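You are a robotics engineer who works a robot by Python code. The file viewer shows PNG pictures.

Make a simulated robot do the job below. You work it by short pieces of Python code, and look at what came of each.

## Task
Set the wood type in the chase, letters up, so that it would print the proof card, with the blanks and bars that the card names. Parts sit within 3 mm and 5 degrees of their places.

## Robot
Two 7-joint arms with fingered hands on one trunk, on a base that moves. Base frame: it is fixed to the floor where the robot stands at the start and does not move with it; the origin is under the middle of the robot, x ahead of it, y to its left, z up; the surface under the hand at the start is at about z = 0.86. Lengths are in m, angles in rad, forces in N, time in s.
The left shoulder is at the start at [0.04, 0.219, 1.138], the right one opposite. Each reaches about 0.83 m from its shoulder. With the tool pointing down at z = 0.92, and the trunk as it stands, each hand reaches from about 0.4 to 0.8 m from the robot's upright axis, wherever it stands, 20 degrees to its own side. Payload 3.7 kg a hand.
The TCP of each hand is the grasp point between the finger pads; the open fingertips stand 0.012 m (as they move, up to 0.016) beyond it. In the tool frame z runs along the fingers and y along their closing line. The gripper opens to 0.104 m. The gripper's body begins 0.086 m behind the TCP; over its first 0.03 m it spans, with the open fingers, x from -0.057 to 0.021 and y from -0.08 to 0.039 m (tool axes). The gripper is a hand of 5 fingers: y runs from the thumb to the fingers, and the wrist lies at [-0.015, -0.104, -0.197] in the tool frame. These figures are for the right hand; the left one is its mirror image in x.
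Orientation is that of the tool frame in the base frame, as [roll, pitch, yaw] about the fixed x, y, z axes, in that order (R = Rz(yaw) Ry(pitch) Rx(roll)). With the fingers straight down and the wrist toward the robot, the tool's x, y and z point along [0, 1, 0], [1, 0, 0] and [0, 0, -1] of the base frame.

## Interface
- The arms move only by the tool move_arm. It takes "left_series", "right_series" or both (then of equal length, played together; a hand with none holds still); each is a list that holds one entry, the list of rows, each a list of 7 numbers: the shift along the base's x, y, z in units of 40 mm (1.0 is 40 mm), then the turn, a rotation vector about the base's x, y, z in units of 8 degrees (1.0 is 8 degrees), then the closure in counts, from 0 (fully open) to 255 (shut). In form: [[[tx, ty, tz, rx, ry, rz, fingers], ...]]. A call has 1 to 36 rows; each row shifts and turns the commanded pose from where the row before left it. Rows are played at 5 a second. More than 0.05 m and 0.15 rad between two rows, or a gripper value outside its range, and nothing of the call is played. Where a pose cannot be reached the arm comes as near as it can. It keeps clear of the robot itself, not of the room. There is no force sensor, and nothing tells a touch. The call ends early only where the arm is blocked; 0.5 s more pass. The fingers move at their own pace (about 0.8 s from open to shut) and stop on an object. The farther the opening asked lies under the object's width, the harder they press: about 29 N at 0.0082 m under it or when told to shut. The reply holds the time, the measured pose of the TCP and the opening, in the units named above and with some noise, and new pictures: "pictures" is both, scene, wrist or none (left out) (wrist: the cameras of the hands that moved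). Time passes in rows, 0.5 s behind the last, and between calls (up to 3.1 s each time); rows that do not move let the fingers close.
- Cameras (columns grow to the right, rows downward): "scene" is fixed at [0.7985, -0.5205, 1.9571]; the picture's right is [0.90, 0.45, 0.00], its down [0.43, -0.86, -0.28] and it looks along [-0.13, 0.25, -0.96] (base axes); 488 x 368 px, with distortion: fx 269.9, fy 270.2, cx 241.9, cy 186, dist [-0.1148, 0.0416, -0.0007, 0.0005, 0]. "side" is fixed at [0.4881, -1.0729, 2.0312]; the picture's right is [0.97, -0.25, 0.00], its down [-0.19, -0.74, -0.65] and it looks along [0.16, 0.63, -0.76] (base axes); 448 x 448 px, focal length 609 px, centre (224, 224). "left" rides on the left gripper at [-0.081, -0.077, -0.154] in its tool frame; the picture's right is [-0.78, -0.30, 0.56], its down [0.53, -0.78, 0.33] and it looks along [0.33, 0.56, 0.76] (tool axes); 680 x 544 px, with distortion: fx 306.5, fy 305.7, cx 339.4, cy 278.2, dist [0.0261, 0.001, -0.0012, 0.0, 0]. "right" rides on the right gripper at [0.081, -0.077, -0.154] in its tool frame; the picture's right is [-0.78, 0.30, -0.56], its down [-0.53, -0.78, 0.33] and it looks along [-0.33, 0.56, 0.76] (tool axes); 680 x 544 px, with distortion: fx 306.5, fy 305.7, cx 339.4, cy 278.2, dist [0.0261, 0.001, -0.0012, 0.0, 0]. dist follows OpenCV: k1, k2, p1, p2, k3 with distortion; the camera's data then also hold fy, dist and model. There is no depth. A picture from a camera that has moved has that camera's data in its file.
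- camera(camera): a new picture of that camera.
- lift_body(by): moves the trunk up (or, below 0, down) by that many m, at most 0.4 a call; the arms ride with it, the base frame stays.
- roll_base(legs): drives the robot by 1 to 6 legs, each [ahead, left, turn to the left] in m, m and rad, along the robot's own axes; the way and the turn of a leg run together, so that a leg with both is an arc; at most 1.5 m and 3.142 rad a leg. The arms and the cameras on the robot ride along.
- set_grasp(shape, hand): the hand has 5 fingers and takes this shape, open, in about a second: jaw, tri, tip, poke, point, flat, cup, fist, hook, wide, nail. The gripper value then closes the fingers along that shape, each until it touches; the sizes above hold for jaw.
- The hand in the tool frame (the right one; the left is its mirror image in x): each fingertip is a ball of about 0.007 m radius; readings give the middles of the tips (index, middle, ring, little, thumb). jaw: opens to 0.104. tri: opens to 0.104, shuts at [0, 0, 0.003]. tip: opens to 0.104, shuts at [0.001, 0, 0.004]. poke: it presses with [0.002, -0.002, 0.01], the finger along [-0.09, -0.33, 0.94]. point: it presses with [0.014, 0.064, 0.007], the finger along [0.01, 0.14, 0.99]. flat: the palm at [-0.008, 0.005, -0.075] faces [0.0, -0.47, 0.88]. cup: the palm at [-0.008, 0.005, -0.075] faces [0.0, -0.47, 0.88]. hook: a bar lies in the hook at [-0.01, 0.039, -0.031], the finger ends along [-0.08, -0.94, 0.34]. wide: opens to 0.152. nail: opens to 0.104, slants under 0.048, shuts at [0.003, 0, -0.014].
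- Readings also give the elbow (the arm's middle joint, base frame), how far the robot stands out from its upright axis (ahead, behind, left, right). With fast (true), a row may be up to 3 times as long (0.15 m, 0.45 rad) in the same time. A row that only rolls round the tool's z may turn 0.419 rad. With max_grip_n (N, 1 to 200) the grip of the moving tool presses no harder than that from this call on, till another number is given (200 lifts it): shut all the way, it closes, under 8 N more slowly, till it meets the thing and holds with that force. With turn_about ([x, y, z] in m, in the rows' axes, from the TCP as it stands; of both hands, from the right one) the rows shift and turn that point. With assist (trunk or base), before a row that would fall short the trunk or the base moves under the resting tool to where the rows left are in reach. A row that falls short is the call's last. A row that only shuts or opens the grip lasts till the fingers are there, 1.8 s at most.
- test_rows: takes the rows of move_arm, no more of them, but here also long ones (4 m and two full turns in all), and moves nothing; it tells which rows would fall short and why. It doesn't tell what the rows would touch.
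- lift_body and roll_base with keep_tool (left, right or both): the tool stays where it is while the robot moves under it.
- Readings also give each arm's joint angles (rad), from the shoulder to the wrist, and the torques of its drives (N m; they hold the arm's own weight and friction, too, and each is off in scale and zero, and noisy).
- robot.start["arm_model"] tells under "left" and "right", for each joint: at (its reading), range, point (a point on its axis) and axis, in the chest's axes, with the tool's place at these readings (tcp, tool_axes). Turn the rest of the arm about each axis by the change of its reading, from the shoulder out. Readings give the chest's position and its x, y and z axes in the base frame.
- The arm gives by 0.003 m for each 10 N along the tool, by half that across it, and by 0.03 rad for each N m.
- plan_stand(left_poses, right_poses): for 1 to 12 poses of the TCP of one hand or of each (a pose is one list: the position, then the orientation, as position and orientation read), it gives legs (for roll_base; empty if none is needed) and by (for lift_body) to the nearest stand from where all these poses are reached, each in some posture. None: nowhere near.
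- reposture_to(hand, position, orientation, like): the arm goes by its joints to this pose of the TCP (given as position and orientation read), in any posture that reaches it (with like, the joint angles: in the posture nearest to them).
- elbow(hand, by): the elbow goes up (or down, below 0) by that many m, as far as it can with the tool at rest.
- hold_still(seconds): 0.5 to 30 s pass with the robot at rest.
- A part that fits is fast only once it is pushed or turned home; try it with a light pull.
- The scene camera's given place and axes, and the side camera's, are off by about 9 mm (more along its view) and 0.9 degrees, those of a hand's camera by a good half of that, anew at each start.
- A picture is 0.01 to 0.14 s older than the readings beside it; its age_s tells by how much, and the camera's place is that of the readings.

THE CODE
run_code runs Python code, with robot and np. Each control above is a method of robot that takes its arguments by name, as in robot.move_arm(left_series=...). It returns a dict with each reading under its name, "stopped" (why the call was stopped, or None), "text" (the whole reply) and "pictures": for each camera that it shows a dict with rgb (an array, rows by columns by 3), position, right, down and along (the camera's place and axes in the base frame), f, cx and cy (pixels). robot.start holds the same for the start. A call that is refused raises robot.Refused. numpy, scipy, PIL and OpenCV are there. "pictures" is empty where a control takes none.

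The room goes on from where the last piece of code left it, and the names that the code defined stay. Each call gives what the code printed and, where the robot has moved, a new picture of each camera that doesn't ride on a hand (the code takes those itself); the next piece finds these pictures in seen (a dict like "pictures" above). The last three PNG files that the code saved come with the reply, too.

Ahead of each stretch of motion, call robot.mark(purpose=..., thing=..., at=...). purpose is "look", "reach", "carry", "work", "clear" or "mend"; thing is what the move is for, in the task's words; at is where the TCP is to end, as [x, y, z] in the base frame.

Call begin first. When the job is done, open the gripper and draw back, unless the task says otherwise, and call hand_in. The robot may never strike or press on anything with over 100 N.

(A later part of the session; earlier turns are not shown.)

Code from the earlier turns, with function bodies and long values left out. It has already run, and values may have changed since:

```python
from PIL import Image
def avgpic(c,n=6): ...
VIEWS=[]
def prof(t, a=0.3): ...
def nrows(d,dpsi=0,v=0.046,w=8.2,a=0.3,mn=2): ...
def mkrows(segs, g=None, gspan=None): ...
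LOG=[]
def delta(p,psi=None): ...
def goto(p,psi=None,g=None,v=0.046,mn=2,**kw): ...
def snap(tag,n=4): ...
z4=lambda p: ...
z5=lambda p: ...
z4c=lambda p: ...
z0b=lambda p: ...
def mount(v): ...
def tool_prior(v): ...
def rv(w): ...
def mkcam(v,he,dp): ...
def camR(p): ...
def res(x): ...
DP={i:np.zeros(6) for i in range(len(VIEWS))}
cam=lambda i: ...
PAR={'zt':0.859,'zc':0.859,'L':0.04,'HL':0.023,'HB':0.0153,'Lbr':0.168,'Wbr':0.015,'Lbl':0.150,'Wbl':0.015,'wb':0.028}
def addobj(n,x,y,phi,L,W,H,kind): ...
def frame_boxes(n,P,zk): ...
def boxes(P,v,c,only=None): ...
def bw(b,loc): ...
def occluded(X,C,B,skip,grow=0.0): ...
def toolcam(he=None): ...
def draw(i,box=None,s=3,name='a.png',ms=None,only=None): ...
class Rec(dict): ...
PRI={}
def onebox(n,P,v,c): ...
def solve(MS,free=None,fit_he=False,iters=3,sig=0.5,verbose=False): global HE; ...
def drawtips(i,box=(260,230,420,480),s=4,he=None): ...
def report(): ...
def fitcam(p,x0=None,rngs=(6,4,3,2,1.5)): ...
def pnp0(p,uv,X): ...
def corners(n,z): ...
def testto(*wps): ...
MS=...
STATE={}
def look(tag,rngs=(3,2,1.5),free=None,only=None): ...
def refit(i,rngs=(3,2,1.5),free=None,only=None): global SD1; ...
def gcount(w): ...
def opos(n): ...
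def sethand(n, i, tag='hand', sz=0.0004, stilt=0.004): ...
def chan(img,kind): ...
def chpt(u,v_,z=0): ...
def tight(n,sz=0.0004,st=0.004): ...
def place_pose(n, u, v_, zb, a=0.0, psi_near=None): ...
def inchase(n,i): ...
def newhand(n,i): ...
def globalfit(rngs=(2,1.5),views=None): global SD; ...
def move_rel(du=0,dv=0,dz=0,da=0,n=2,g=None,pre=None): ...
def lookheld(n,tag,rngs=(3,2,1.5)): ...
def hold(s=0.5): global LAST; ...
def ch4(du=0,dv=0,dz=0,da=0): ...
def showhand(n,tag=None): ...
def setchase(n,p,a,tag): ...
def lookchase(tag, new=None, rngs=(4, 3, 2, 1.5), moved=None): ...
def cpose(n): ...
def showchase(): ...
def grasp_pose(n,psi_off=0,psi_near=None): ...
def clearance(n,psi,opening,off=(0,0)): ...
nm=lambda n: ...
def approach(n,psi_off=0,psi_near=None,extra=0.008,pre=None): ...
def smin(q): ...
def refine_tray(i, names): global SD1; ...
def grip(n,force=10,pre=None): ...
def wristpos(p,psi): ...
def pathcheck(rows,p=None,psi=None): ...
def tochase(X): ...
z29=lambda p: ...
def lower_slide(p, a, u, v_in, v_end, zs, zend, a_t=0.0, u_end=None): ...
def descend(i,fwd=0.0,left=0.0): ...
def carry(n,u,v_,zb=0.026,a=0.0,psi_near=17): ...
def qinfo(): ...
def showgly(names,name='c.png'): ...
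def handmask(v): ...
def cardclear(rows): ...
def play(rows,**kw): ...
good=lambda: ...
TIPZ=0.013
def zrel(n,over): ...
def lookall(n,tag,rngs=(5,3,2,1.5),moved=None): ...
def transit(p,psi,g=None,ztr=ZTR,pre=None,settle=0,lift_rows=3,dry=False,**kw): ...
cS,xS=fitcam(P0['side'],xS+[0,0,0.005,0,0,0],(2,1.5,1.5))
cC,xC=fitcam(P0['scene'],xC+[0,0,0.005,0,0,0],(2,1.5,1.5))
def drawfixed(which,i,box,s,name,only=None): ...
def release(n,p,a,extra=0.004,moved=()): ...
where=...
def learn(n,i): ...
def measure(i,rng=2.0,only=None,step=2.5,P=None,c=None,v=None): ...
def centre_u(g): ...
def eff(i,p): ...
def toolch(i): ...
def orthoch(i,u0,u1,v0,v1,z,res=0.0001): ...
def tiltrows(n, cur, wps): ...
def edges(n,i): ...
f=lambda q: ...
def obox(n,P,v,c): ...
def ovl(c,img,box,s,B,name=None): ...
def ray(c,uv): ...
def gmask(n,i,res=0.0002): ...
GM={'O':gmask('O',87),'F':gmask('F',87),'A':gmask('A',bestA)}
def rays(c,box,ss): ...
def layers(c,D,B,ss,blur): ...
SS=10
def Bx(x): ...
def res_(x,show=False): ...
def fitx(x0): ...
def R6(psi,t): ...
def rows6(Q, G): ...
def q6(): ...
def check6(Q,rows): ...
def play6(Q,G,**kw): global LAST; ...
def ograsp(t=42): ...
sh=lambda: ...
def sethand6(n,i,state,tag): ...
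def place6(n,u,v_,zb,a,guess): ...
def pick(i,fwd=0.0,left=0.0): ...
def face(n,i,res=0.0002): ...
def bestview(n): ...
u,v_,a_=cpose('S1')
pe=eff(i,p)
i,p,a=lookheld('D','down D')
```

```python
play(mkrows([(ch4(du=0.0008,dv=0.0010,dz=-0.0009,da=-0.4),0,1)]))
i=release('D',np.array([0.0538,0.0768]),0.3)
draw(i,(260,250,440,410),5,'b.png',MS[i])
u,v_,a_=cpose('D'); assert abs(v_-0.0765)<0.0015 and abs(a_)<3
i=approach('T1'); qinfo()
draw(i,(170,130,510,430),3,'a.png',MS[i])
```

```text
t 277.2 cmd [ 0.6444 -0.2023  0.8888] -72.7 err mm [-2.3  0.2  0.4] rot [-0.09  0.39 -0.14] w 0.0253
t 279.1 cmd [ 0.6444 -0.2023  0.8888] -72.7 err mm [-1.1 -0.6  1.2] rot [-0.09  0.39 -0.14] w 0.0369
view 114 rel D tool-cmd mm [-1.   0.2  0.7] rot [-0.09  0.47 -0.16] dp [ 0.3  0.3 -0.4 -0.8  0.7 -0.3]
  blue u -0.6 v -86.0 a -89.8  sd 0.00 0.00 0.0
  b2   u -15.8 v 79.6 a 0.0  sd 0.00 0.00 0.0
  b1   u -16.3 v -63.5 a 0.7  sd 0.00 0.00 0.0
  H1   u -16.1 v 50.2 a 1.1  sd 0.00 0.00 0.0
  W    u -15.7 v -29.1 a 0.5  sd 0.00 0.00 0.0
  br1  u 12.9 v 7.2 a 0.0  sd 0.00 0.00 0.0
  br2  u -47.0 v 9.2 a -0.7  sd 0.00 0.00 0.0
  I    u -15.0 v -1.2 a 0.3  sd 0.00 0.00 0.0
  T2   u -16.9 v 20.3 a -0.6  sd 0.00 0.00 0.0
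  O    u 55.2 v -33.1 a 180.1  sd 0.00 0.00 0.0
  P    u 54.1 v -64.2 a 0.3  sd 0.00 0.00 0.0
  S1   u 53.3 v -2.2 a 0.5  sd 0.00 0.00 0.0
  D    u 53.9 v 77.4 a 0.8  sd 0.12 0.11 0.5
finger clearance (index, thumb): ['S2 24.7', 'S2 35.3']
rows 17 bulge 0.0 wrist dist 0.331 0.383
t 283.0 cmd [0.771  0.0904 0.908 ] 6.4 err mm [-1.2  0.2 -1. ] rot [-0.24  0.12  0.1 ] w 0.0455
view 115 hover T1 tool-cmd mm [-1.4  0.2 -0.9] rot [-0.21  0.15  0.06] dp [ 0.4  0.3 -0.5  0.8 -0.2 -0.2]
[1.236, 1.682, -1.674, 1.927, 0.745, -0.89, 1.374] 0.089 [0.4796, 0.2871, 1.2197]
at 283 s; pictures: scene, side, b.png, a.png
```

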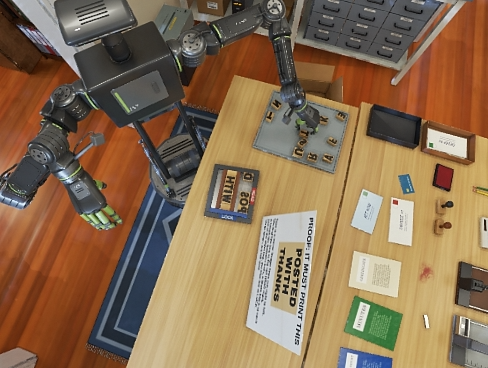

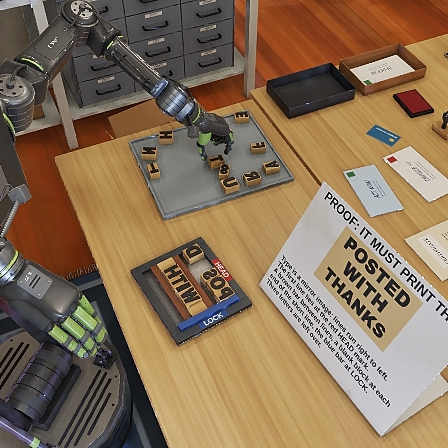

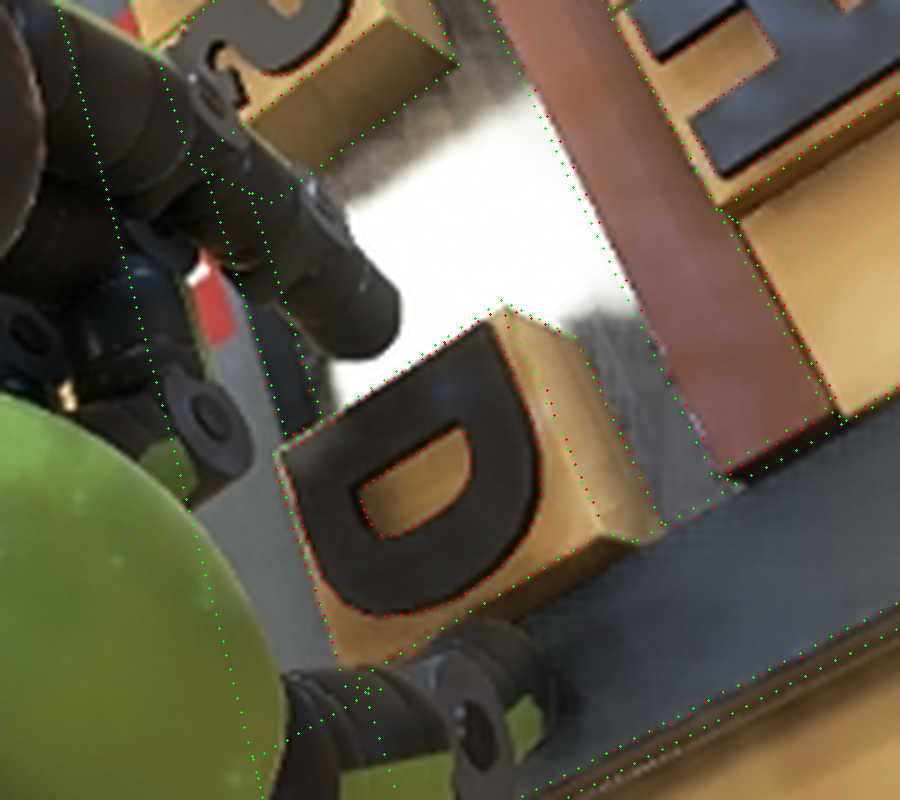

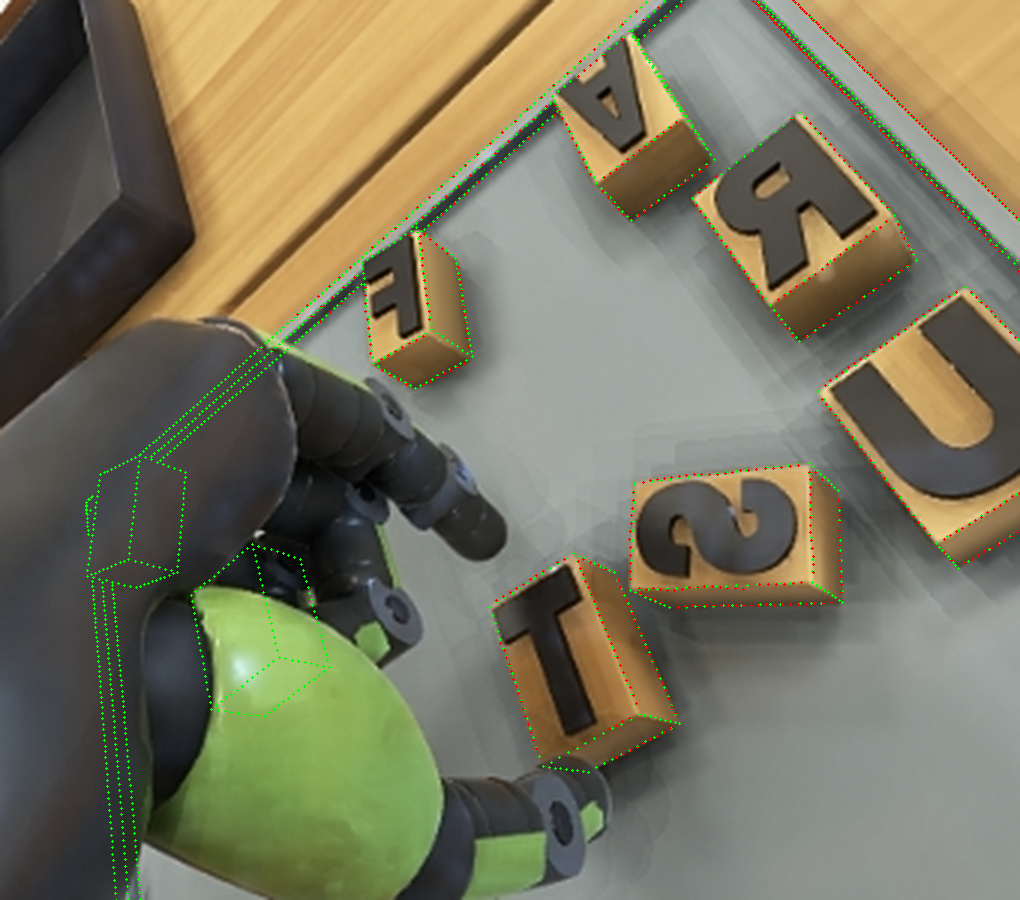

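```python
i=pick(i)
i,p,a=carry('T1',0.0540,0.0280,zb=0.024)
print(eff(i,p)*1000, zrel('T1',0.0112))
draw(i,(200,150,540,450),3,'a.png',MS[i])
```

```text
view 115 hover T1 tool-cmd mm [-1.4  0.2 -0.9] rot [-0.21  0.15  0.06] dp [ 0.4  0.3 -0.5  0.9 -0.2 -0.2]
t 284.0 cmd [0.7721 0.0902 0.8881] 6.3 err mm [-2.2  0.3 -0.1] rot [-0.19  0.19 -0.18] w 0.0455
view 116 at T1 tool-cmd mm [-1.8  1.2 -0.1] rot [-0.2   0.19 -0.26] dp [-0.  -0.1  0.2  0.9  0.1 -0.7]
off target mm (fwd,left,up) [-0.7  1.2  0.4]
t 285.3 cmd [0.7721 0.0902 0.8881] 6.3 err mm [-2.   0.3 -0.5] rot [-0.19  0.19 -0.18] w 0.0349
[0.0004, 0.0247, 0.0045] [0.0002, -0.0257, 0.0031]
view 117 grip T1 tool-cmd mm [-1.6  1.1 -0.5] rot [-0.17  0.21 -0.25] dp [-0.  -0.2  0.2  1.2  0.1 -0.6]
T1@hand117 xyz mm -0.1 -1.1 -1.2 a,rx,ry deg 0.25 0.15 -0.23
view 117 grip T1 tool-cmd mm [-1.6  1.1 -0.5] rot [-0.17  0.21 -0.25] dp [-0.  -0.2  0.2  1.2  0.1 -0.6]
T1@hand117 xyz mm -1.0 -1.5 -1.1 a,rx,ry deg 0.22 0.19 -0.23
tip centres under the top, mm 2.0
rows 15 bulge 0.0 wrist dist 0.33 0.389
t 289.0 cmd [ 0.658  -0.2463  0.9095] 17.7 err mm [-2.6 -1.   1.7] rot [0.05 0.23 0.1 ] w 0.0
[1.311, 0.654, -1.642, 1.901, 0.773, -1.799, 2.168] 0.154 [0.6184, 0.0189, 1.152]
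view 118 hover T1 tool-cmd mm [-2.5 -1.1  1.1] rot [0.1  0.24 0.09] dp [ 0.5  0.1 -0.9  0.9 -0.1 -0. ]
T1@hand118 xyz mm 1.8 -1.4 -1.2 a,rx,ry deg 7.74 0.15 -0.23
T1 in chase u,v,z mm [53.9 27.8 25.1] yaw 7.76 tilt u,v [-0.  -0.3]
[55.16208855 28.36302556 24.43936058] 0.004195989345947835
at 289 s; pictures: scene, side, a.png
```

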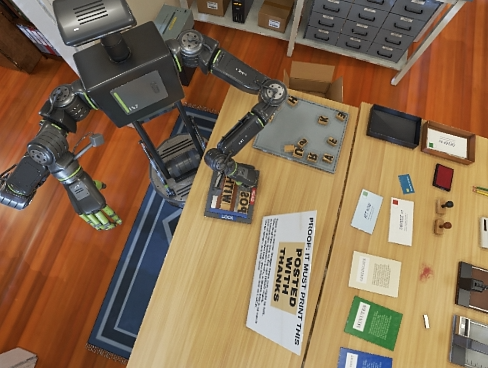

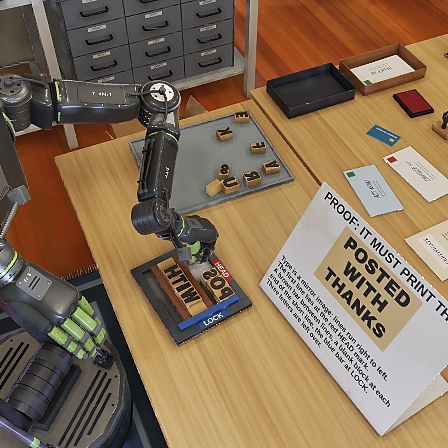

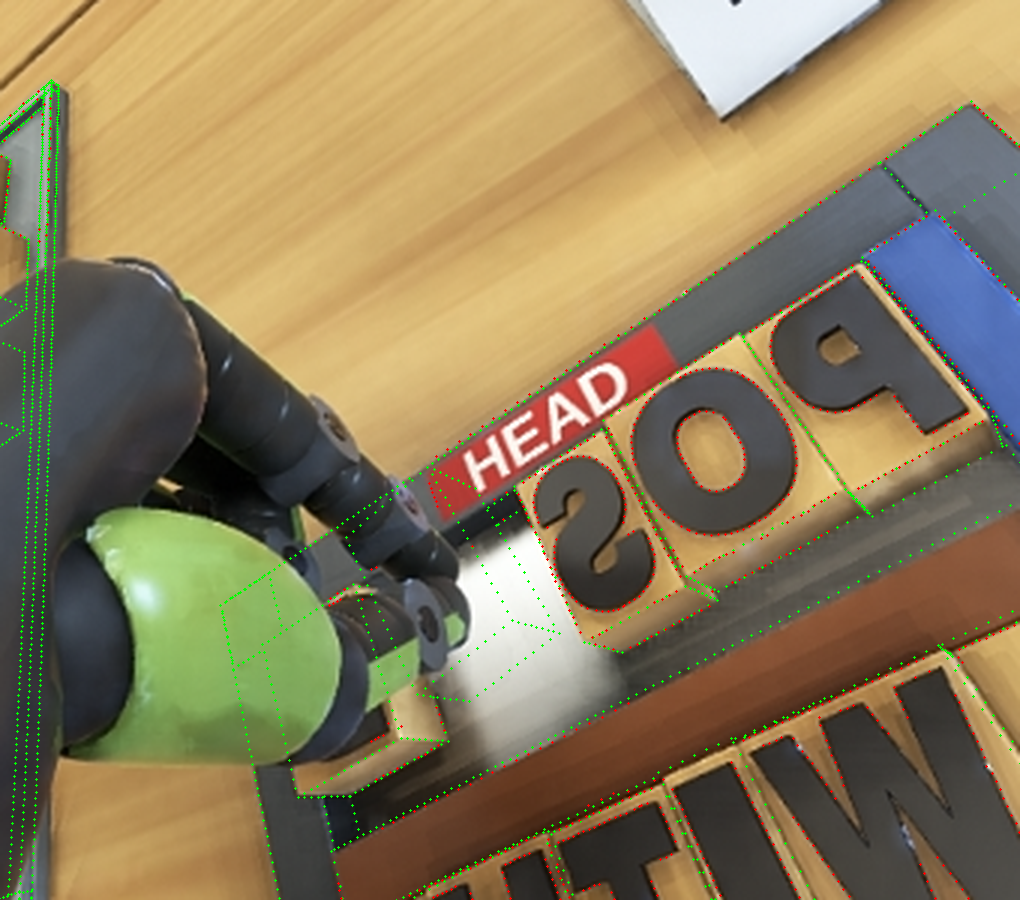

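```python
VIEWS[118]['bad']=True; STATE['T1']=None
ps=avgpic('side',12); pc=avgpic('scene',12)
B={n:obox(n,PAR,{},None) for n in('F','A','R','E','K','U','S2')}
Image.fromarray(np.hstack([ovl(cS,ps['rgb'],(195,150,255,205),12,{}),ovl(cS,ps['rgb'],(195,150,255,205),12,B)])).save('a.png')
Image.fromarray(np.hstack([ovl(cC,pc['rgb'],(275,130,320,168),16,{}),ovl(cC,pc['rgb'],(275,130,320,168),16,B)])).save('b.png')
draw(117,(230,200,450,420),4,'c.png',MS[117])
for L_ in LOG[-45:]:
    r=L_[3]; print(r['t'],round(L_[2]),r['left_gripper_width'],r['left_fingertips'][0],r['left_fingertips'][4],r['chest position'][2])
```

```text
158.6 250 0.0025 [-0.0013, 0.008, 0.0045] [0.0001, -0.0094, 0.0029] 1.2267
163.6 138 0.0464 [0.0003, 0.0313, 0.0037] [0.0004, -0.0319, 0.0027] 1.2244
164.9 138 0.0464 [0.0003, 0.0313, 0.0037] [0.0004, -0.0319, 0.0027] 1.2244
166.2 255 0.0331 [0.0002, 0.025, 0.0049] [0.0003, -0.0247, 0.0027] 1.2244
170.7 255 0.0338 [-0.0005, 0.024, 0.0039] [0.0003, -0.0247, 0.0027] 1.224
172.1 255 0.0338 [-0.0005, 0.024, 0.0039] [0.0003, -0.0247, 0.0027] 1.224
173.6 255 0.0329 [-0.0002, 0.0237, 0.0044] [-0.0008, -0.0247, 0.0025] 1.2256
174.3 255 0.0329 [-0.0002, 0.0237, 0.0044] [-0.0008, -0.0247, 0.0025] 1.2257
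176.0 255 0.0323 [-0.0002, 0.0237, 0.0044] [0.0004, -0.0249, 0.0029] 1.2256
176.6 255 0.0323 [-0.0002, 0.0237, 0.0044] [0.0004, -0.0249, 0.0029] 1.2256
177.9 148 0.0415 [0.0005, 0.0285, 0.0041] [-0.0008, -0.0297, 0.0021] 1.2256
183.1 150 0.0415 [0.0005, 0.0285, 0.0041] [-0.0008, -0.0297, 0.0021] 1.2273
184.2 150 0.0415 [0.0005, 0.0285, 0.0041] [-0.0008, -0.0297, 0.0021] 1.2273
185.5 255 0.0291 [-0.0002, 0.0209, 0.0037] [0.0004, -0.0231, 0.0032] 1.2273
191.1 255 0.0002 [-0.0026, 0.0033, 0.0039] [0.0016, -0.0054, 0.0033] 1.2267
215.0 145 0.0436 [0.0001, 0.0288, 0.0045] [0.0011, -0.0298, 0.0029] 1.2302
216.3 145 0.0436 [0.0001, 0.0288, 0.0045] [0.0011, -0.0298, 0.0029] 1.2302
217.8 255 0.0286 [-0.0005, 0.0207, 0.0041] [-0.0005, -0.0228, 0.0036] 1.2302
223.1 255 0.0294 [-0.0005, 0.0207, 0.0041] [-0.0005, -0.0228, 0.0036] 1.226
225.0 255 0.0285 [-0.0005, 0.0207, 0.0041] [-0.0005, -0.0228, 0.0036] 1.226
225.5 255 0.0288 [-0.0005, 0.0207, 0.0041] [0.0011, -0.0232, 0.003] 1.226
226.8 153 0.041 [-0.0001, 0.0276, 0.0041] [0.0006, -0.0294, 0.0023] 1.226
232.3 137 0.0463 [-0.0006, 0.0311, 0.004] [-0.0005, -0.0313, 0.0029] 1.2271
233.4 137 0.0463 [-0.0006, 0.0311, 0.004] [-0.0005, -0.0313, 0.0029] 1.2271
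235.1 255 0.0352 [-0.0012, 0.0229, 0.0044] [0.0004, -0.0259, 0.0027] 1.2271
242.5 255 0.0336 [0.0, 0.0231, 0.0035] [0.0004, -0.0259, 0.0027] 1.225
243.9 255 0.0336 [0.0, 0.0231, 0.0035] [0.0004, -0.0259, 0.0027] 1.225
245.2 148 0.0429 [0.0001, 0.0297, 0.0038] [0.0001, -0.0297, 0.0029] 1.225
250.6 138 0.046 [0.0001, 0.0311, 0.0043] [0.0001, -0.0313, 0.0029] 1.2271
251.7 138 0.046 [0.0001, 0.0311, 0.0043] [0.0001, -0.0313, 0.0029] 1.2271
253.0 255 0.0339 [-0.0009, 0.0238, 0.0034] [0.0002, -0.0258, 0.0033] 1.2271
257.9 255 0.0332 [0.0001, 0.0232, 0.0046] [0.0011, -0.0268, 0.0028] 1.2276
259.5 255 0.0335 [0.0001, 0.0232, 0.0046] [0.0011, -0.0268, 0.0028] 1.2276
260.5 148 0.0443 [0.0002, 0.0304, 0.0046] [0.0011, -0.0302, 0.0024] 1.2276
265.3 154 0.0415 [-0.0003, 0.0262, 0.0034] [0.0002, -0.029, 0.0026] 1.2265
266.5 154 0.0415 [-0.0003, 0.0262, 0.0034] [0.0002, -0.029, 0.0026] 1.2301
267.8 255 0.0275 [0.0005, 0.0185, 0.0044] [0.0, -0.0227, 0.0029] 1.2301
275.1 255 0.0259 [0.0005, 0.0185, 0.0044] [0.0, -0.0227, 0.0029] 1.2282
276.5 255 0.0253 [0.0005, 0.0185, 0.0044] [0.0, -0.0227, 0.0029] 1.2282
277.2 255 0.0253 [0.0005, 0.0185, 0.0044] [0.0, -0.0227, 0.0029] 1.2282
279.1 164 0.0369 [0.001, 0.0261, 0.0038] [-0.0006, -0.0267, 0.0032] 1.2282
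283.0 138 0.0455 [-0.0004, 0.0304, 0.0041] [-0.0006, -0.031, 0.0041] 1.2246
284.0 138 0.0455 [-0.0004, 0.0304, 0.0041] [-0.0006, -0.031, 0.0041] 1.2246
285.3 255 0.0349 [0.0004, 0.0247, 0.0045] [0.0002, -0.0257, 0.0031] 1.2246
289.0 255 0.0 [-0.0015, 0.0039, 0.0036] [0.0004, -0.005, 0.0034] 1.2272
at 289 s; pictures: a.png, b.png, c.png
```

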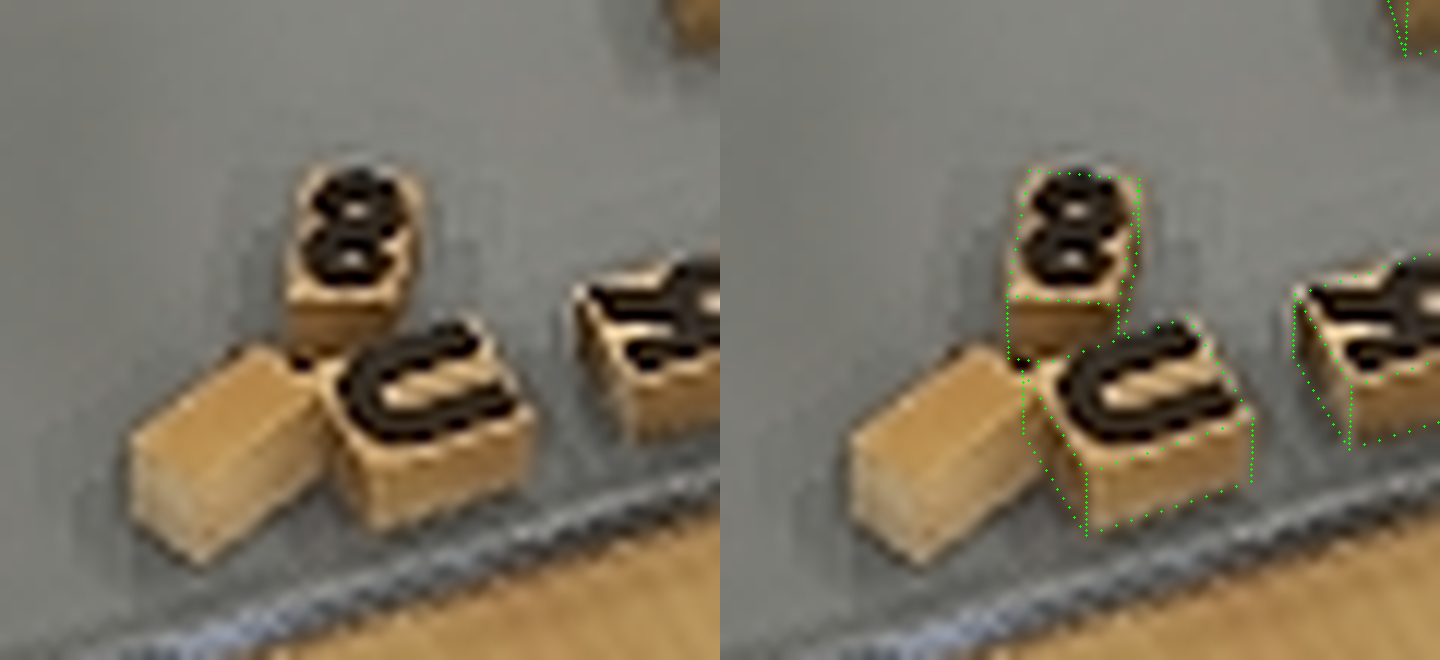

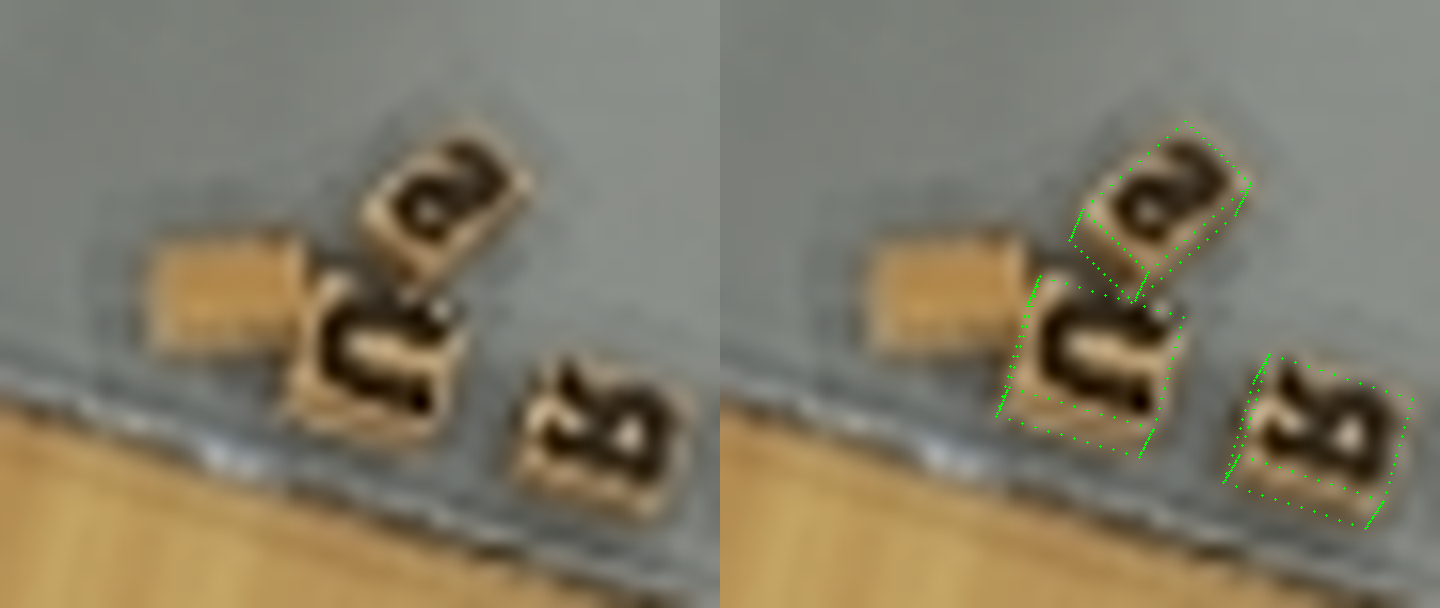

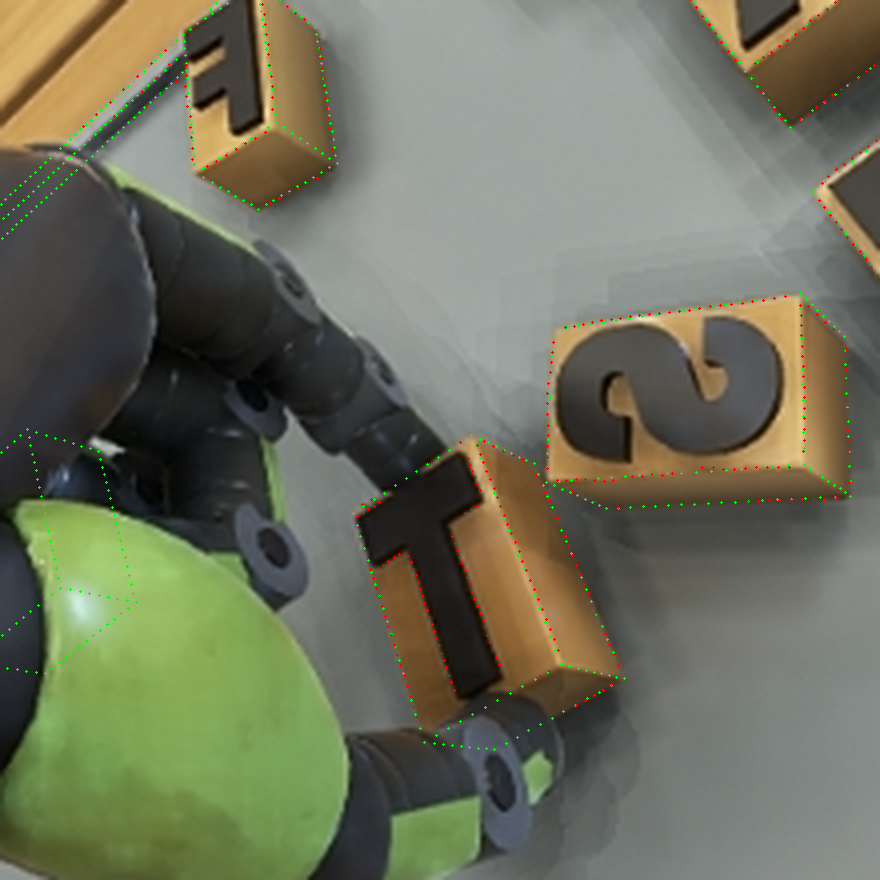

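```python
import copy
sP,sPRI,sDP,sMS=dict(PAR),dict(PRI),copy.deepcopy(DP),copy.deepcopy(MS)
for n,vs in(('H1',(41,42,43)),('W',(47,48,49)),('I',(72,73,74)),('T2',(80,81,82,85)),('O',(89,93,94,95)),('P',(99,100,101)),('S1',(105,106,107)),('D',(111,112,113)),('T1',(117,))):
    for j in vs:
        k=n+'@'+where(n,VIEWS[j])
        for s_ in('.z','.rx','.ry'): PRI.pop(k+s_,None)
        for rng in(2,1.5,1.5):
            MS[j]=measure(j,rng); sd=solve({j:MS[j]},free=lambda q:q.startswith(k+'.'),sig=0.4,iters=3)
        print(n,j,VIEWS[j]['tag'][:5],'xyz',[round(float(PAR[k+s_])*1000,1) for s_ in('.x','.y','.z')],'a rx ry',[round(float(np.degrees(PAR[k+s_])),1) for s_ in('.a','.rx','.ry')],'sd z,rx,ry',round(sd[k+'.z']*1000,1),round(np.degrees(sd[k+'.rx']),1),round(np.degrees(sd[k+'.ry']),1))
PAR.update(sP); PRI.update(sPRI); DP.update(sDP); MS.update(sMS)
ims=[np.array(Image.fromarray(VIEWS[j]['rgb']).crop((290,270,400,400)).resize((330,390),Image.LANCZOS)) for j in(80,81,99,100,105,106,111,112,89,117,93,94)]
Image.fromarray(np.vstack([np.hstack(ims[k:k+4]) for k in(0,4,8)])).save('a.png')
```

```text
H1 41 grip  xyz [-1.4, 0.8, -0.1] a rx ry [0.3, 1.3, 0.9] sd z,rx,ry 0.9 0.7 0.9
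H1 42 hover xyz [-1.0, 0.2, -0.9] a rx ry [-0.7, 0.7, 1.2] sd z,rx,ry 1.1 0.8 1.0
H1 43 down  xyz [-1.2, -0.6, -1.0] a rx ry [1.3, 1.1, -0.8] sd z,rx,ry 1.3 1.0 1.2
W 47 grip  xyz [-0.4, 0.6, -2.1] a rx ry [89.7, -0.3, 0.2] sd z,rx,ry 0.8 0.6 0.7
W 48 hover xyz [-0.3, -0.0, -2.1] a rx ry [92.3, -0.9, 0.4] sd z,rx,ry 1.0 0.8 0.8
W 49 down  xyz [-1.4, 0.7, -2.6] a rx ry [91.8, -0.7, 0.3] sd z,rx,ry 1.0 0.7 0.9
I 72 grip  xyz [-0.0, 0.2, -1.4] a rx ry [1.5, -0.3, 1.4] sd z,rx,ry 2.0 1.0 3.3
I 73 hover xyz [-1.0, -0.6, -0.5] a rx ry [-1.0, -0.4, -1.3] sd z,rx,ry 1.8 1.1 4.3
I 74 down  xyz [-1.1, -1.5, 2.9] a rx ry [0.6, 1.4, 3.0] sd z,rx,ry 3.4 3.5 4.5
T2 80 grip  xyz [0.0, -1.1, -1.4] a rx ry [0.2, 0.3, 0.7] sd z,rx,ry 1.2 0.8 1.2
T2 81 hover xyz [-0.2, -0.8, -2.3] a rx ry [-0.6, -0.3, -0.2] sd z,rx,ry 1.5 0.9 1.5
T2 82 mouth xyz [0.2, -0.3, -3.2] a rx ry [-1.2, 0.1, -1.3] sd z,rx,ry 1.9 1.4 2.0
T2 85 down  xyz [-1.0, -1.8, 0.0] a rx ry [0.3, 0.7, 0.6] sd z,rx,ry 2.2 1.7 1.5
O 89 grip  xyz [-0.0, 0.9, -3.7] a rx ry [-90.2, 1.5, -0.2] sd z,rx,ry 1.0 0.8 1.0
O 93 grip  xyz [1.5, 0.6, -0.3] a rx ry [-89.8, 19.9, -3.5] sd z,rx,ry 1.2 2.2 1.9
O 94 hover xyz [1.5, 0.6, 0.1] a rx ry [-87.9, 20.6, -1.0] sd z,rx,ry 1.1 1.9 1.5
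O 95 down  xyz [0.2, -1.5, 2.7] a rx ry [-88.2, 22.3, 1.6] sd z,rx,ry 0.9 1.6 1.3
P 99 grip  xyz [-1.1, -1.3, -0.9] a rx ry [-0.1, 0.9, 0.1] sd z,rx,ry 1.2 1.0 1.1
P 100 hover xyz [-1.7, -1.0, -0.8] a rx ry [0.2, 1.6, 0.6] sd z,rx,ry 1.3 1.0 1.1
P 101 down  xyz [-1.7, -1.2, -0.6] a rx ry [-0.1, 1.9, 0.7] sd z,rx,ry 1.7 1.6 1.1
S1 105 grip  xyz [-1.6, -0.1, 0.4] a rx ry [-0.0, 1.0, 0.0] sd z,rx,ry 1.1 0.7 1.1
S1 106 hover xyz [-1.6, 0.1, 1.2] a rx ry [-0.1, 1.3, 0.7] sd z,rx,ry 1.2 0.9 1.3
S1 107 down  xyz [-1.6, 0.5, 1.2] a rx ry [-0.6, 1.2, 0.4] sd z,rx,ry 2.0 1.8 1.4
D 111 grip  xyz [-2.1, -0.3, -1.2] a rx ry [91.0, 1.0, 0.2] sd z,rx,ry 0.8 0.6 1.0
D 112 hover xyz [-1.9, 0.2, -1.8] a rx ry [90.1, 1.4, 0.1] sd z,rx,ry 0.9 0.7 0.9
D 113 down  xyz [-1.9, -0.1, -1.9] a rx ry [91.2, 1.0, 0.0] sd z,rx,ry 1.0 0.7 1.1
T1 117 grip  xyz [-1.2, -1.8, -0.5] a rx ry [0.4, 0.9, -0.4] sd z,rx,ry 1.1 0.7 1.2
at 289 s; pictures: a.png
```

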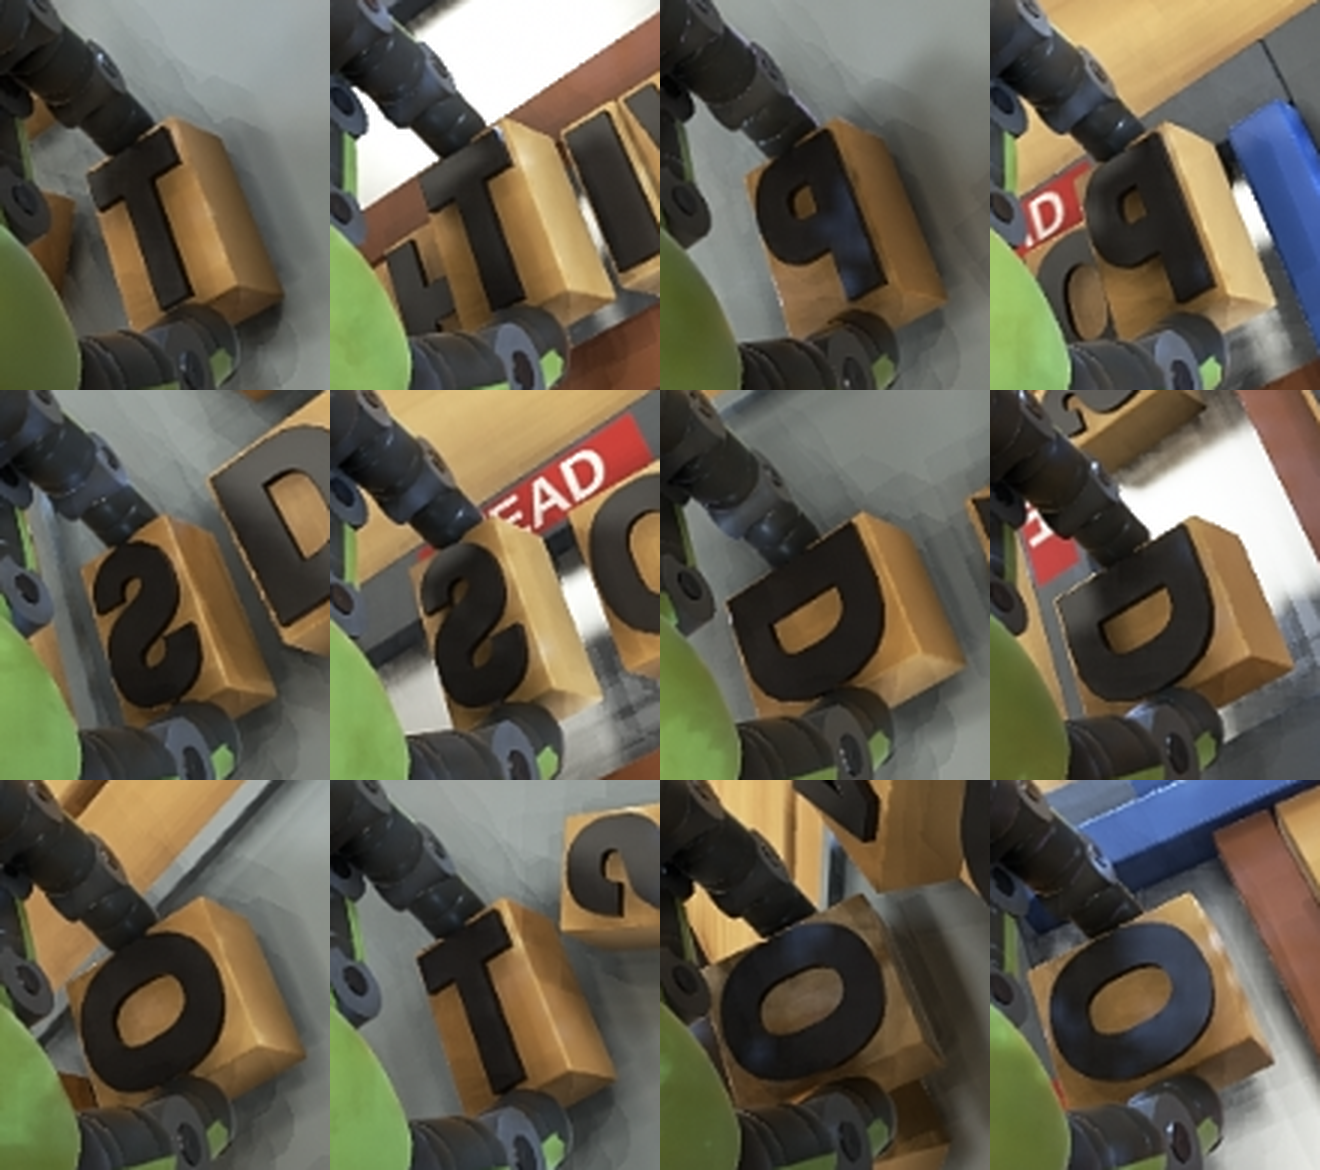

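```python
for k_,L_ in enumerate(LOG):
    r=L_[3]; e=(np.array(r['left_position'])-L_[0])*1000
    if k_<95 and (k_%3==0 or np.abs(e).max()>2.2): print(k_,r['t'],L_[0].round(3),round(L_[1]),round(L_[2]),'e',e.round(1),'q',np.round(r['left_joint angles'],2),'el',r['left_elbow'][2],'w',r['left_gripper_width'])
```

```text
0 7.9 [ 0.74 -0.02  1.03] -55 100 e [-1.  -0.5  2.4] q [ 0.66  1.72 -0.74  1.92  1.74 -0.83 -0.14] el 1.2522 w 0.0623
1 9.9 [0.825 0.145 0.97 ] -81 178 e [0.8 2.6 0.6] q [ 0.78  1.43 -0.8   0.9   2.14 -1.4  -1.46] el 1.1835 w 0.0297
3 12.8 [0.835 0.138 0.884] -82 255 e [-2.2  0.8  0.3] q [ 0.74  1.26 -0.85  0.69  2.15 -1.32 -1.64] el 1.146 w 0.0087
5 18.9 [ 0.639 -0.372  0.905] -71 255 e [-2.4  0.5 -0.5] q [ 0.97  0.62 -1.13  1.7   0.89 -1.07  0.35] el 1.0729 w 0.0088
6 19.9 [ 0.642 -0.373  0.896] -70 255 e [-0.3  0.5 -0.6] q [ 0.96  0.61 -1.13  1.67  0.88 -1.06  0.36] el 1.0693 w 0.0089
8 23.5 [ 0.641 -0.374  0.884] -72 255 e [-1.2  0.2  3.9] q [ 0.95  0.6  -1.14  1.65  0.89 -1.03  0.31] el 1.0675 w 0.0104
9 25.0 [ 0.641 -0.374  0.889] -72 213 e [-0.8  0.2 -1.9] q [ 0.95  0.6  -1.14  1.65  0.89 -1.03  0.32] el 1.0652 w 0.018
10 26.5 [ 0.643 -0.379  0.891] -72 213 e [-1.5  2.6 -1.3] q [ 0.96  0.59 -1.14  1.63  0.9  -1.04  0.31] el 1.0699 w 0.0175
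11 30.9 [0.609 0.015 0.908] -69 137 e [-0.6 -0.3  6.2] q [ 0.69  1.92 -1.35  2.2   1.89 -0.32 -0.64] el 1.2901 w 0.0463
12 39.0 [0.611 0.015 0.878] -69 137 e [-0.2  0.2 -0.1] q [ 1.7   1.91 -2.22  2.13  1.57 -0.56 -0.53] el 1.1936 w 0.0458
14 44.3 [ 0.577 -0.222  0.9  ] 17 255 e [ 19.3 129.3  29.3] q [ 1.73  1.5  -2.21  2.51  0.52 -1.08  1.39] el 1.2132 w 0.0362
15 47.3 [ 0.576 -0.222  0.9  ] 17 255 e [-0.   0.5 -1.6] q [ 1.44  0.61 -1.9   2.16  0.88 -1.82  2.51] el 1.1816 w 0.0361
18 53.5 [ 0.725 -0.005  0.908] -2 137 e [-1.4 -1.  -1. ] q [ 1.54  1.55 -1.99  2.13  0.63 -1.04  1.5 ] el 1.2094 w 0.0471
21 60.2 [ 0.622 -0.349  0.906] 16 255 e [-0.6 -0.6 -1.9] q [ 1.48  0.3  -1.84  1.63  0.96 -1.7   2.29] el 1.1858 w 0.0346
24 63.9 [ 0.619 -0.357  0.883] 18 147 e [ 0.9 -0.2 -0.4] q [ 1.42  0.26 -1.85  1.56  0.94 -1.68  2.31] el 1.1704 w 0.0442
27 72.1 [0.828 0.245 0.888] -17 255 e [-1.7 -1.9 -0.6] q [ 1.68  1.73 -2.13  1.25  1.95 -0.51 -0.37] el 1.2014 w 0.034
30 79.9 [ 0.585 -0.248  0.886] 17 255 e [-1.2 -0.2 -0.7] q [ 1.42  0.54 -1.9   2.03  0.87 -1.78  2.49] el 1.1721 w 0.0355
32 86.7 [0.834 0.07  0.908] 128 139 e [-2.7 -0.7  0.4] q [ 1.4   0.87 -1.73  0.73  1.43 -1.87  2.67] el 1.1789 w 0.0468
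33 87.9 [0.836 0.069 0.889] 128 139 e [-1.9  1.2  1. ] q [ 1.35  0.83 -1.72  0.63  1.43 -1.83  2.63] el 1.1659 w 0.0468
35 97.7 [ 0.606 -0.32   0.923] -72 255 e [-2.5 -1.7 -0.7] q [ 1.66  0.77 -2.03  1.95  0.98 -0.67  0.85] el 1.2285 w 0.0348
36 98.6 [ 0.606 -0.32   0.913] -72 255 e [-0.6 -0.1  0.2] q [ 1.64  0.77 -2.03  1.94  0.95 -0.66  0.86] el 1.2252 w 0.035
39 102.5 [ 0.609 -0.325  0.893] -75 149 e [-1.3  0.4 -0.1] q [ 1.6   0.74 -2.06  1.88  0.93 -0.59  0.81] el 1.2184 w 0.0427
41 108.6 [0.688 0.105 0.882] 8 197 e [-0.6  2.5 -1.1] q [ 1.69  1.89 -2.22  2.16  0.51 -0.96  1.46] el 1.1967 w 0.023
42 109.5 [0.688 0.105 0.882] 8 255 e [-0.3  2.4 -1. ] q [ 1.69  1.89 -2.22  2.16  0.52 -0.96  1.46] el 1.1967 w 0.0139
45 117.2 [ 0.629 -0.282  0.881] 16 255 e [-0.3  1.8  0.4] q [ 1.49  0.48 -1.95  1.83  0.92 -1.64  2.37] el 1.1872 w 0.0142
46 118.3 [ 0.626 -0.284  0.879] 15 255 e [-1.3  3.1 -0.4] q [ 1.49  0.48 -1.96  1.85  0.9  -1.64  2.37] el 1.1853 w 0.0142
48 123.1 [0.644 0.058 0.908] 8 197 e [-1.9 -1.9  0.7] q [ 1.64  1.86 -2.15  2.4   0.48 -1.18  1.6 ] el 1.2015 w 0.0255
49 124.3 [0.646 0.059 0.883] 8 197 e [-0.3  0.4 -4.6] q [ 1.56  1.78 -2.22  2.33  0.36 -1.11  1.74] el 1.2118 w 0.0257
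50 125.8 [0.646 0.059 0.886] 8 197 e [-0.9  1.  -2.4] q [ 1.56  1.79 -2.19  2.35  0.39 -1.13  1.71] el 1.2071 w 0.0229
51 127.1 [0.646 0.059 0.886] 8 255 e [-1.3 -0.4  0.1] q [ 1.57  1.79 -2.19  2.35  0.4  -1.13  1.71] el 1.2076 w 0.009
52 128.8 [0.646 0.059 0.883] 8 207 e [-1.6 -0.7 -2.4] q [ 1.56  1.78 -2.2   2.34  0.38 -1.12  1.73] el 1.2094 w 0.0179
53 129.9 [0.646 0.059 0.883] 8 255 e [-1.6 -0.8 -2.9] q [ 1.56  1.78 -2.21  2.34  0.38 -1.12  1.73] el 1.2063 w 0.0105
54 134.4 [ 0.566 -0.296  0.905] 18 255 e [-0.3 -0.3 -2.9] q [ 1.49  0.36 -1.91  1.92  1.   -1.79  2.55] el 1.19 w 0.0105
57 138.4 [ 0.568 -0.299  0.878] 16 255 e [-0.8  1.7  0.8] q [ 1.44  0.36 -1.94  1.89  0.94 -1.75  2.53] el 1.1778 w 0.0104
60 145.8 [0.711 0.192 0.89 ] -74 138 e [-1.4  0.1 -0.3] q [ 1.83  1.88 -2.18  1.38  2.25 -1.03 -1.47] el 1.1898 w 0.0467
63 153.8 [ 0.601 -0.3    0.892] 18 255 e [-0.1  0.8  0.1] q [ 1.49  0.4  -1.92  1.83  0.97 -1.72  2.44] el 1.1893 w 0.0356
66 158.6 [ 0.596 -0.285  0.881] 18 250 e [-0.5  1.1 -0.5] q [ 1.46  0.43 -1.94  1.88  0.93 -1.71  2.48] el 1.1826 w 0.0025
69 166.2 [0.731 0.054 0.889] -81 255 e [-0.3 -0.1 -0.1] q [ 1.74  1.62 -2.18  1.55  2.26 -0.8  -1.29] el 1.2065 w 0.0331
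72 173.6 [ 0.594 -0.278  0.905] 19 255 e [-0.8  0.7  0.4] q [ 1.54  0.36 -1.94  1.8   1.13 -1.79  2.36] el 1.2072 w 0.0329
74 176.0 [ 0.594 -0.277  0.894] 18 255 e [-2.4 -0.3  0.1] q [ 1.51  0.44 -1.96  1.93  0.97 -1.72  2.5 ] el 1.1968 w 0.0323
75 176.6 [ 0.594 -0.277  0.893] 18 255 e [-1.8 -0.  -0.2] q [ 1.51  0.44 -1.96  1.93  0.97 -1.72  2.5 ] el 1.1962 w 0.0323
78 184.2 [0.896 0.202 0.889] -8 150 e [-1.1  0.4 -0.6] q [ 1.49  1.47 -2.02  1.05  1.88 -0.47 -0.05] el 1.2099 w 0.0415
81 215.0 [0.893 0.064 0.915] -18 145 e [-0.4 -0.4  2. ] q [ 1.5   1.18 -2.    1.5   0.52 -1.12  0.88] el 1.2076 w 0.0436
84 223.1 [ 0.675 -0.303  0.904] -74 255 e [-0.5 -1.9  0.7] q [ 1.4   0.84 -1.77  1.44  2.08 -0.65 -0.3 ] el 1.1744 w 0.0294
87 226.8 [ 0.676 -0.302  0.881] -75 153 e [ 0.   0.2 -0.7] q [ 1.33  0.82 -1.74  1.39  2.1  -0.66 -0.38] el 1.1625 w 0.041
90 235.1 [0.724 0.133 0.887] -178 255 e [-0.4 -0.9  0.4] q [ 1.3   1.28 -1.7   1.06  1.94 -1.78 -2.75] el 1.1887 w 0.0352
93 245.2 [ 0.687 -0.333  0.89 ] 18 148 e [-0.7 -1.5  0.1] q [ 1.28  0.4  -1.59  1.49  0.74 -1.71  2.04] el 1.1302 w 0.0429
at 289 s; pictures: none, as the robot has not moved
```

```python
def bestv(n): return bestview(n)
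GM['T1']=gmask('T1',103); GM['U']=gmask('U',115) if False else gmask('U',bestview('U')); GM['S2']=gmask('S2',115)
CAMS=[(cS,ps['rgb'],(202,160,242,199),0.35),(cC,pc['rgb'],(281,135,311,159),0.6)]; RD=[rays(c,box,SS) for c,_,box,_ in CAMS]
def Bx(x):
    P=dict(PAR); P.update({'T1@free.x':x[0]/1000,'T1@free.y':x[1]/1000,'T1@free.z':x[2]/1000,'T1@free.a':np.radians(x[3]),'T1@free.ry':np.radians(x[4]),'T1@free.rx':np.radians(x[5]),
       'U.x':x[6]/1000,'U.y':x[7]/1000,'U.a':np.radians(x[8]),'S2.x':x[9]/1000,'S2.y':x[10]/1000,'S2.a':np.radians(x[11])})
    return {n:obox(n,P,{'state':{'T1':'free'}},None) for n in('T1','U','S2')},P
print(opos('U'),opos('S2'))
u0,s0=opos('U'),opos('S2'); out=[]
for a0,rx0 in((35,-90),(215,90),(35,180)):
    x,cst=fitx([742,-5,PAR['zt']*1000+12.8,a0,0,rx0,*u0[0]*1000,u0[1],*s0[0]*1000,s0[1]]); print(np.round(x,1).tolist(),cst); out.append((cst,x))
x=min(out,key=lambda o:o[0])[1]
res_(x,True); B,_=Bx(x)
Image.fromarray(np.hstack([ovl(cS,ps['rgb'],(198,155,248,205),14,B),ovl(cC,pc['rgb'],(278,130,313,165),20,B)])).save('b.png')
np.set_printoptions(suppress=True)
for n in B: print(n,(np.array([bw(B[n],np.array([sx,sy,sz])) for sx in(.5,-.5) for sy in(.5,-.5) for sz in(0,1)])*1000-[0,0,PAR['zt']*1000]).round(1).tolist())
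```

```text
(array([ 0.78369634, -0.00483512]), np.float64(9.989456495118652)) (array([0.78218192, 0.04591839]), np.float64(-111.01839890389337))
[741.4, -4.8, 879.0, 31.1, -1.9, -87.7, 784.0, -4.3, 10.1, 782.1, 45.9, -111.5] 880.5998093948153
[741.4, -4.8, 879.0, 211.1, 1.9, 87.7, 784.0, -4.3, 10.1, 782.1, 45.9, -111.5] 880.5998093948153
[742.7, -6.1, 881.0, 29.7, -2.4, 164.1, 784.1, -4.2, 9.8, 782.1, 45.9, -111.6] 959.9764609447701
T1 [[763.7, -2.3, -0.1], [753.4, 14.7, 0.7], [763.5, -3.6, 25.5], [753.2, 13.3, 26.3], [729.6, -22.9, -1.4], [719.3, -5.9, -0.6], [729.4, -24.2, 24.2], [719.1, -7.2, 25.0]]
U [[800.7, 15.9, 0.0], [800.7, 15.9, 19.8], [806.6, -17.4, 0.0], [806.6, -17.4, 19.8], [761.5, 8.9, 0.0], [761.5, 8.9, 19.8], [767.4, -24.4, 0.0], [767.4, -24.4, 19.8]]
S2 [[786.4, 22.8, 0.0], [786.4, 22.8, 19.8], [763.3, 31.9, 0.0], [763.3, 31.9, 19.8], [801.0, 59.9, 0.0], [801.0, 59.9, 19.8], [777.9, 69.0, 0.0], [777.9, 69.0, 19.8]]
at 289 s; pictures: a.png, b.png
```

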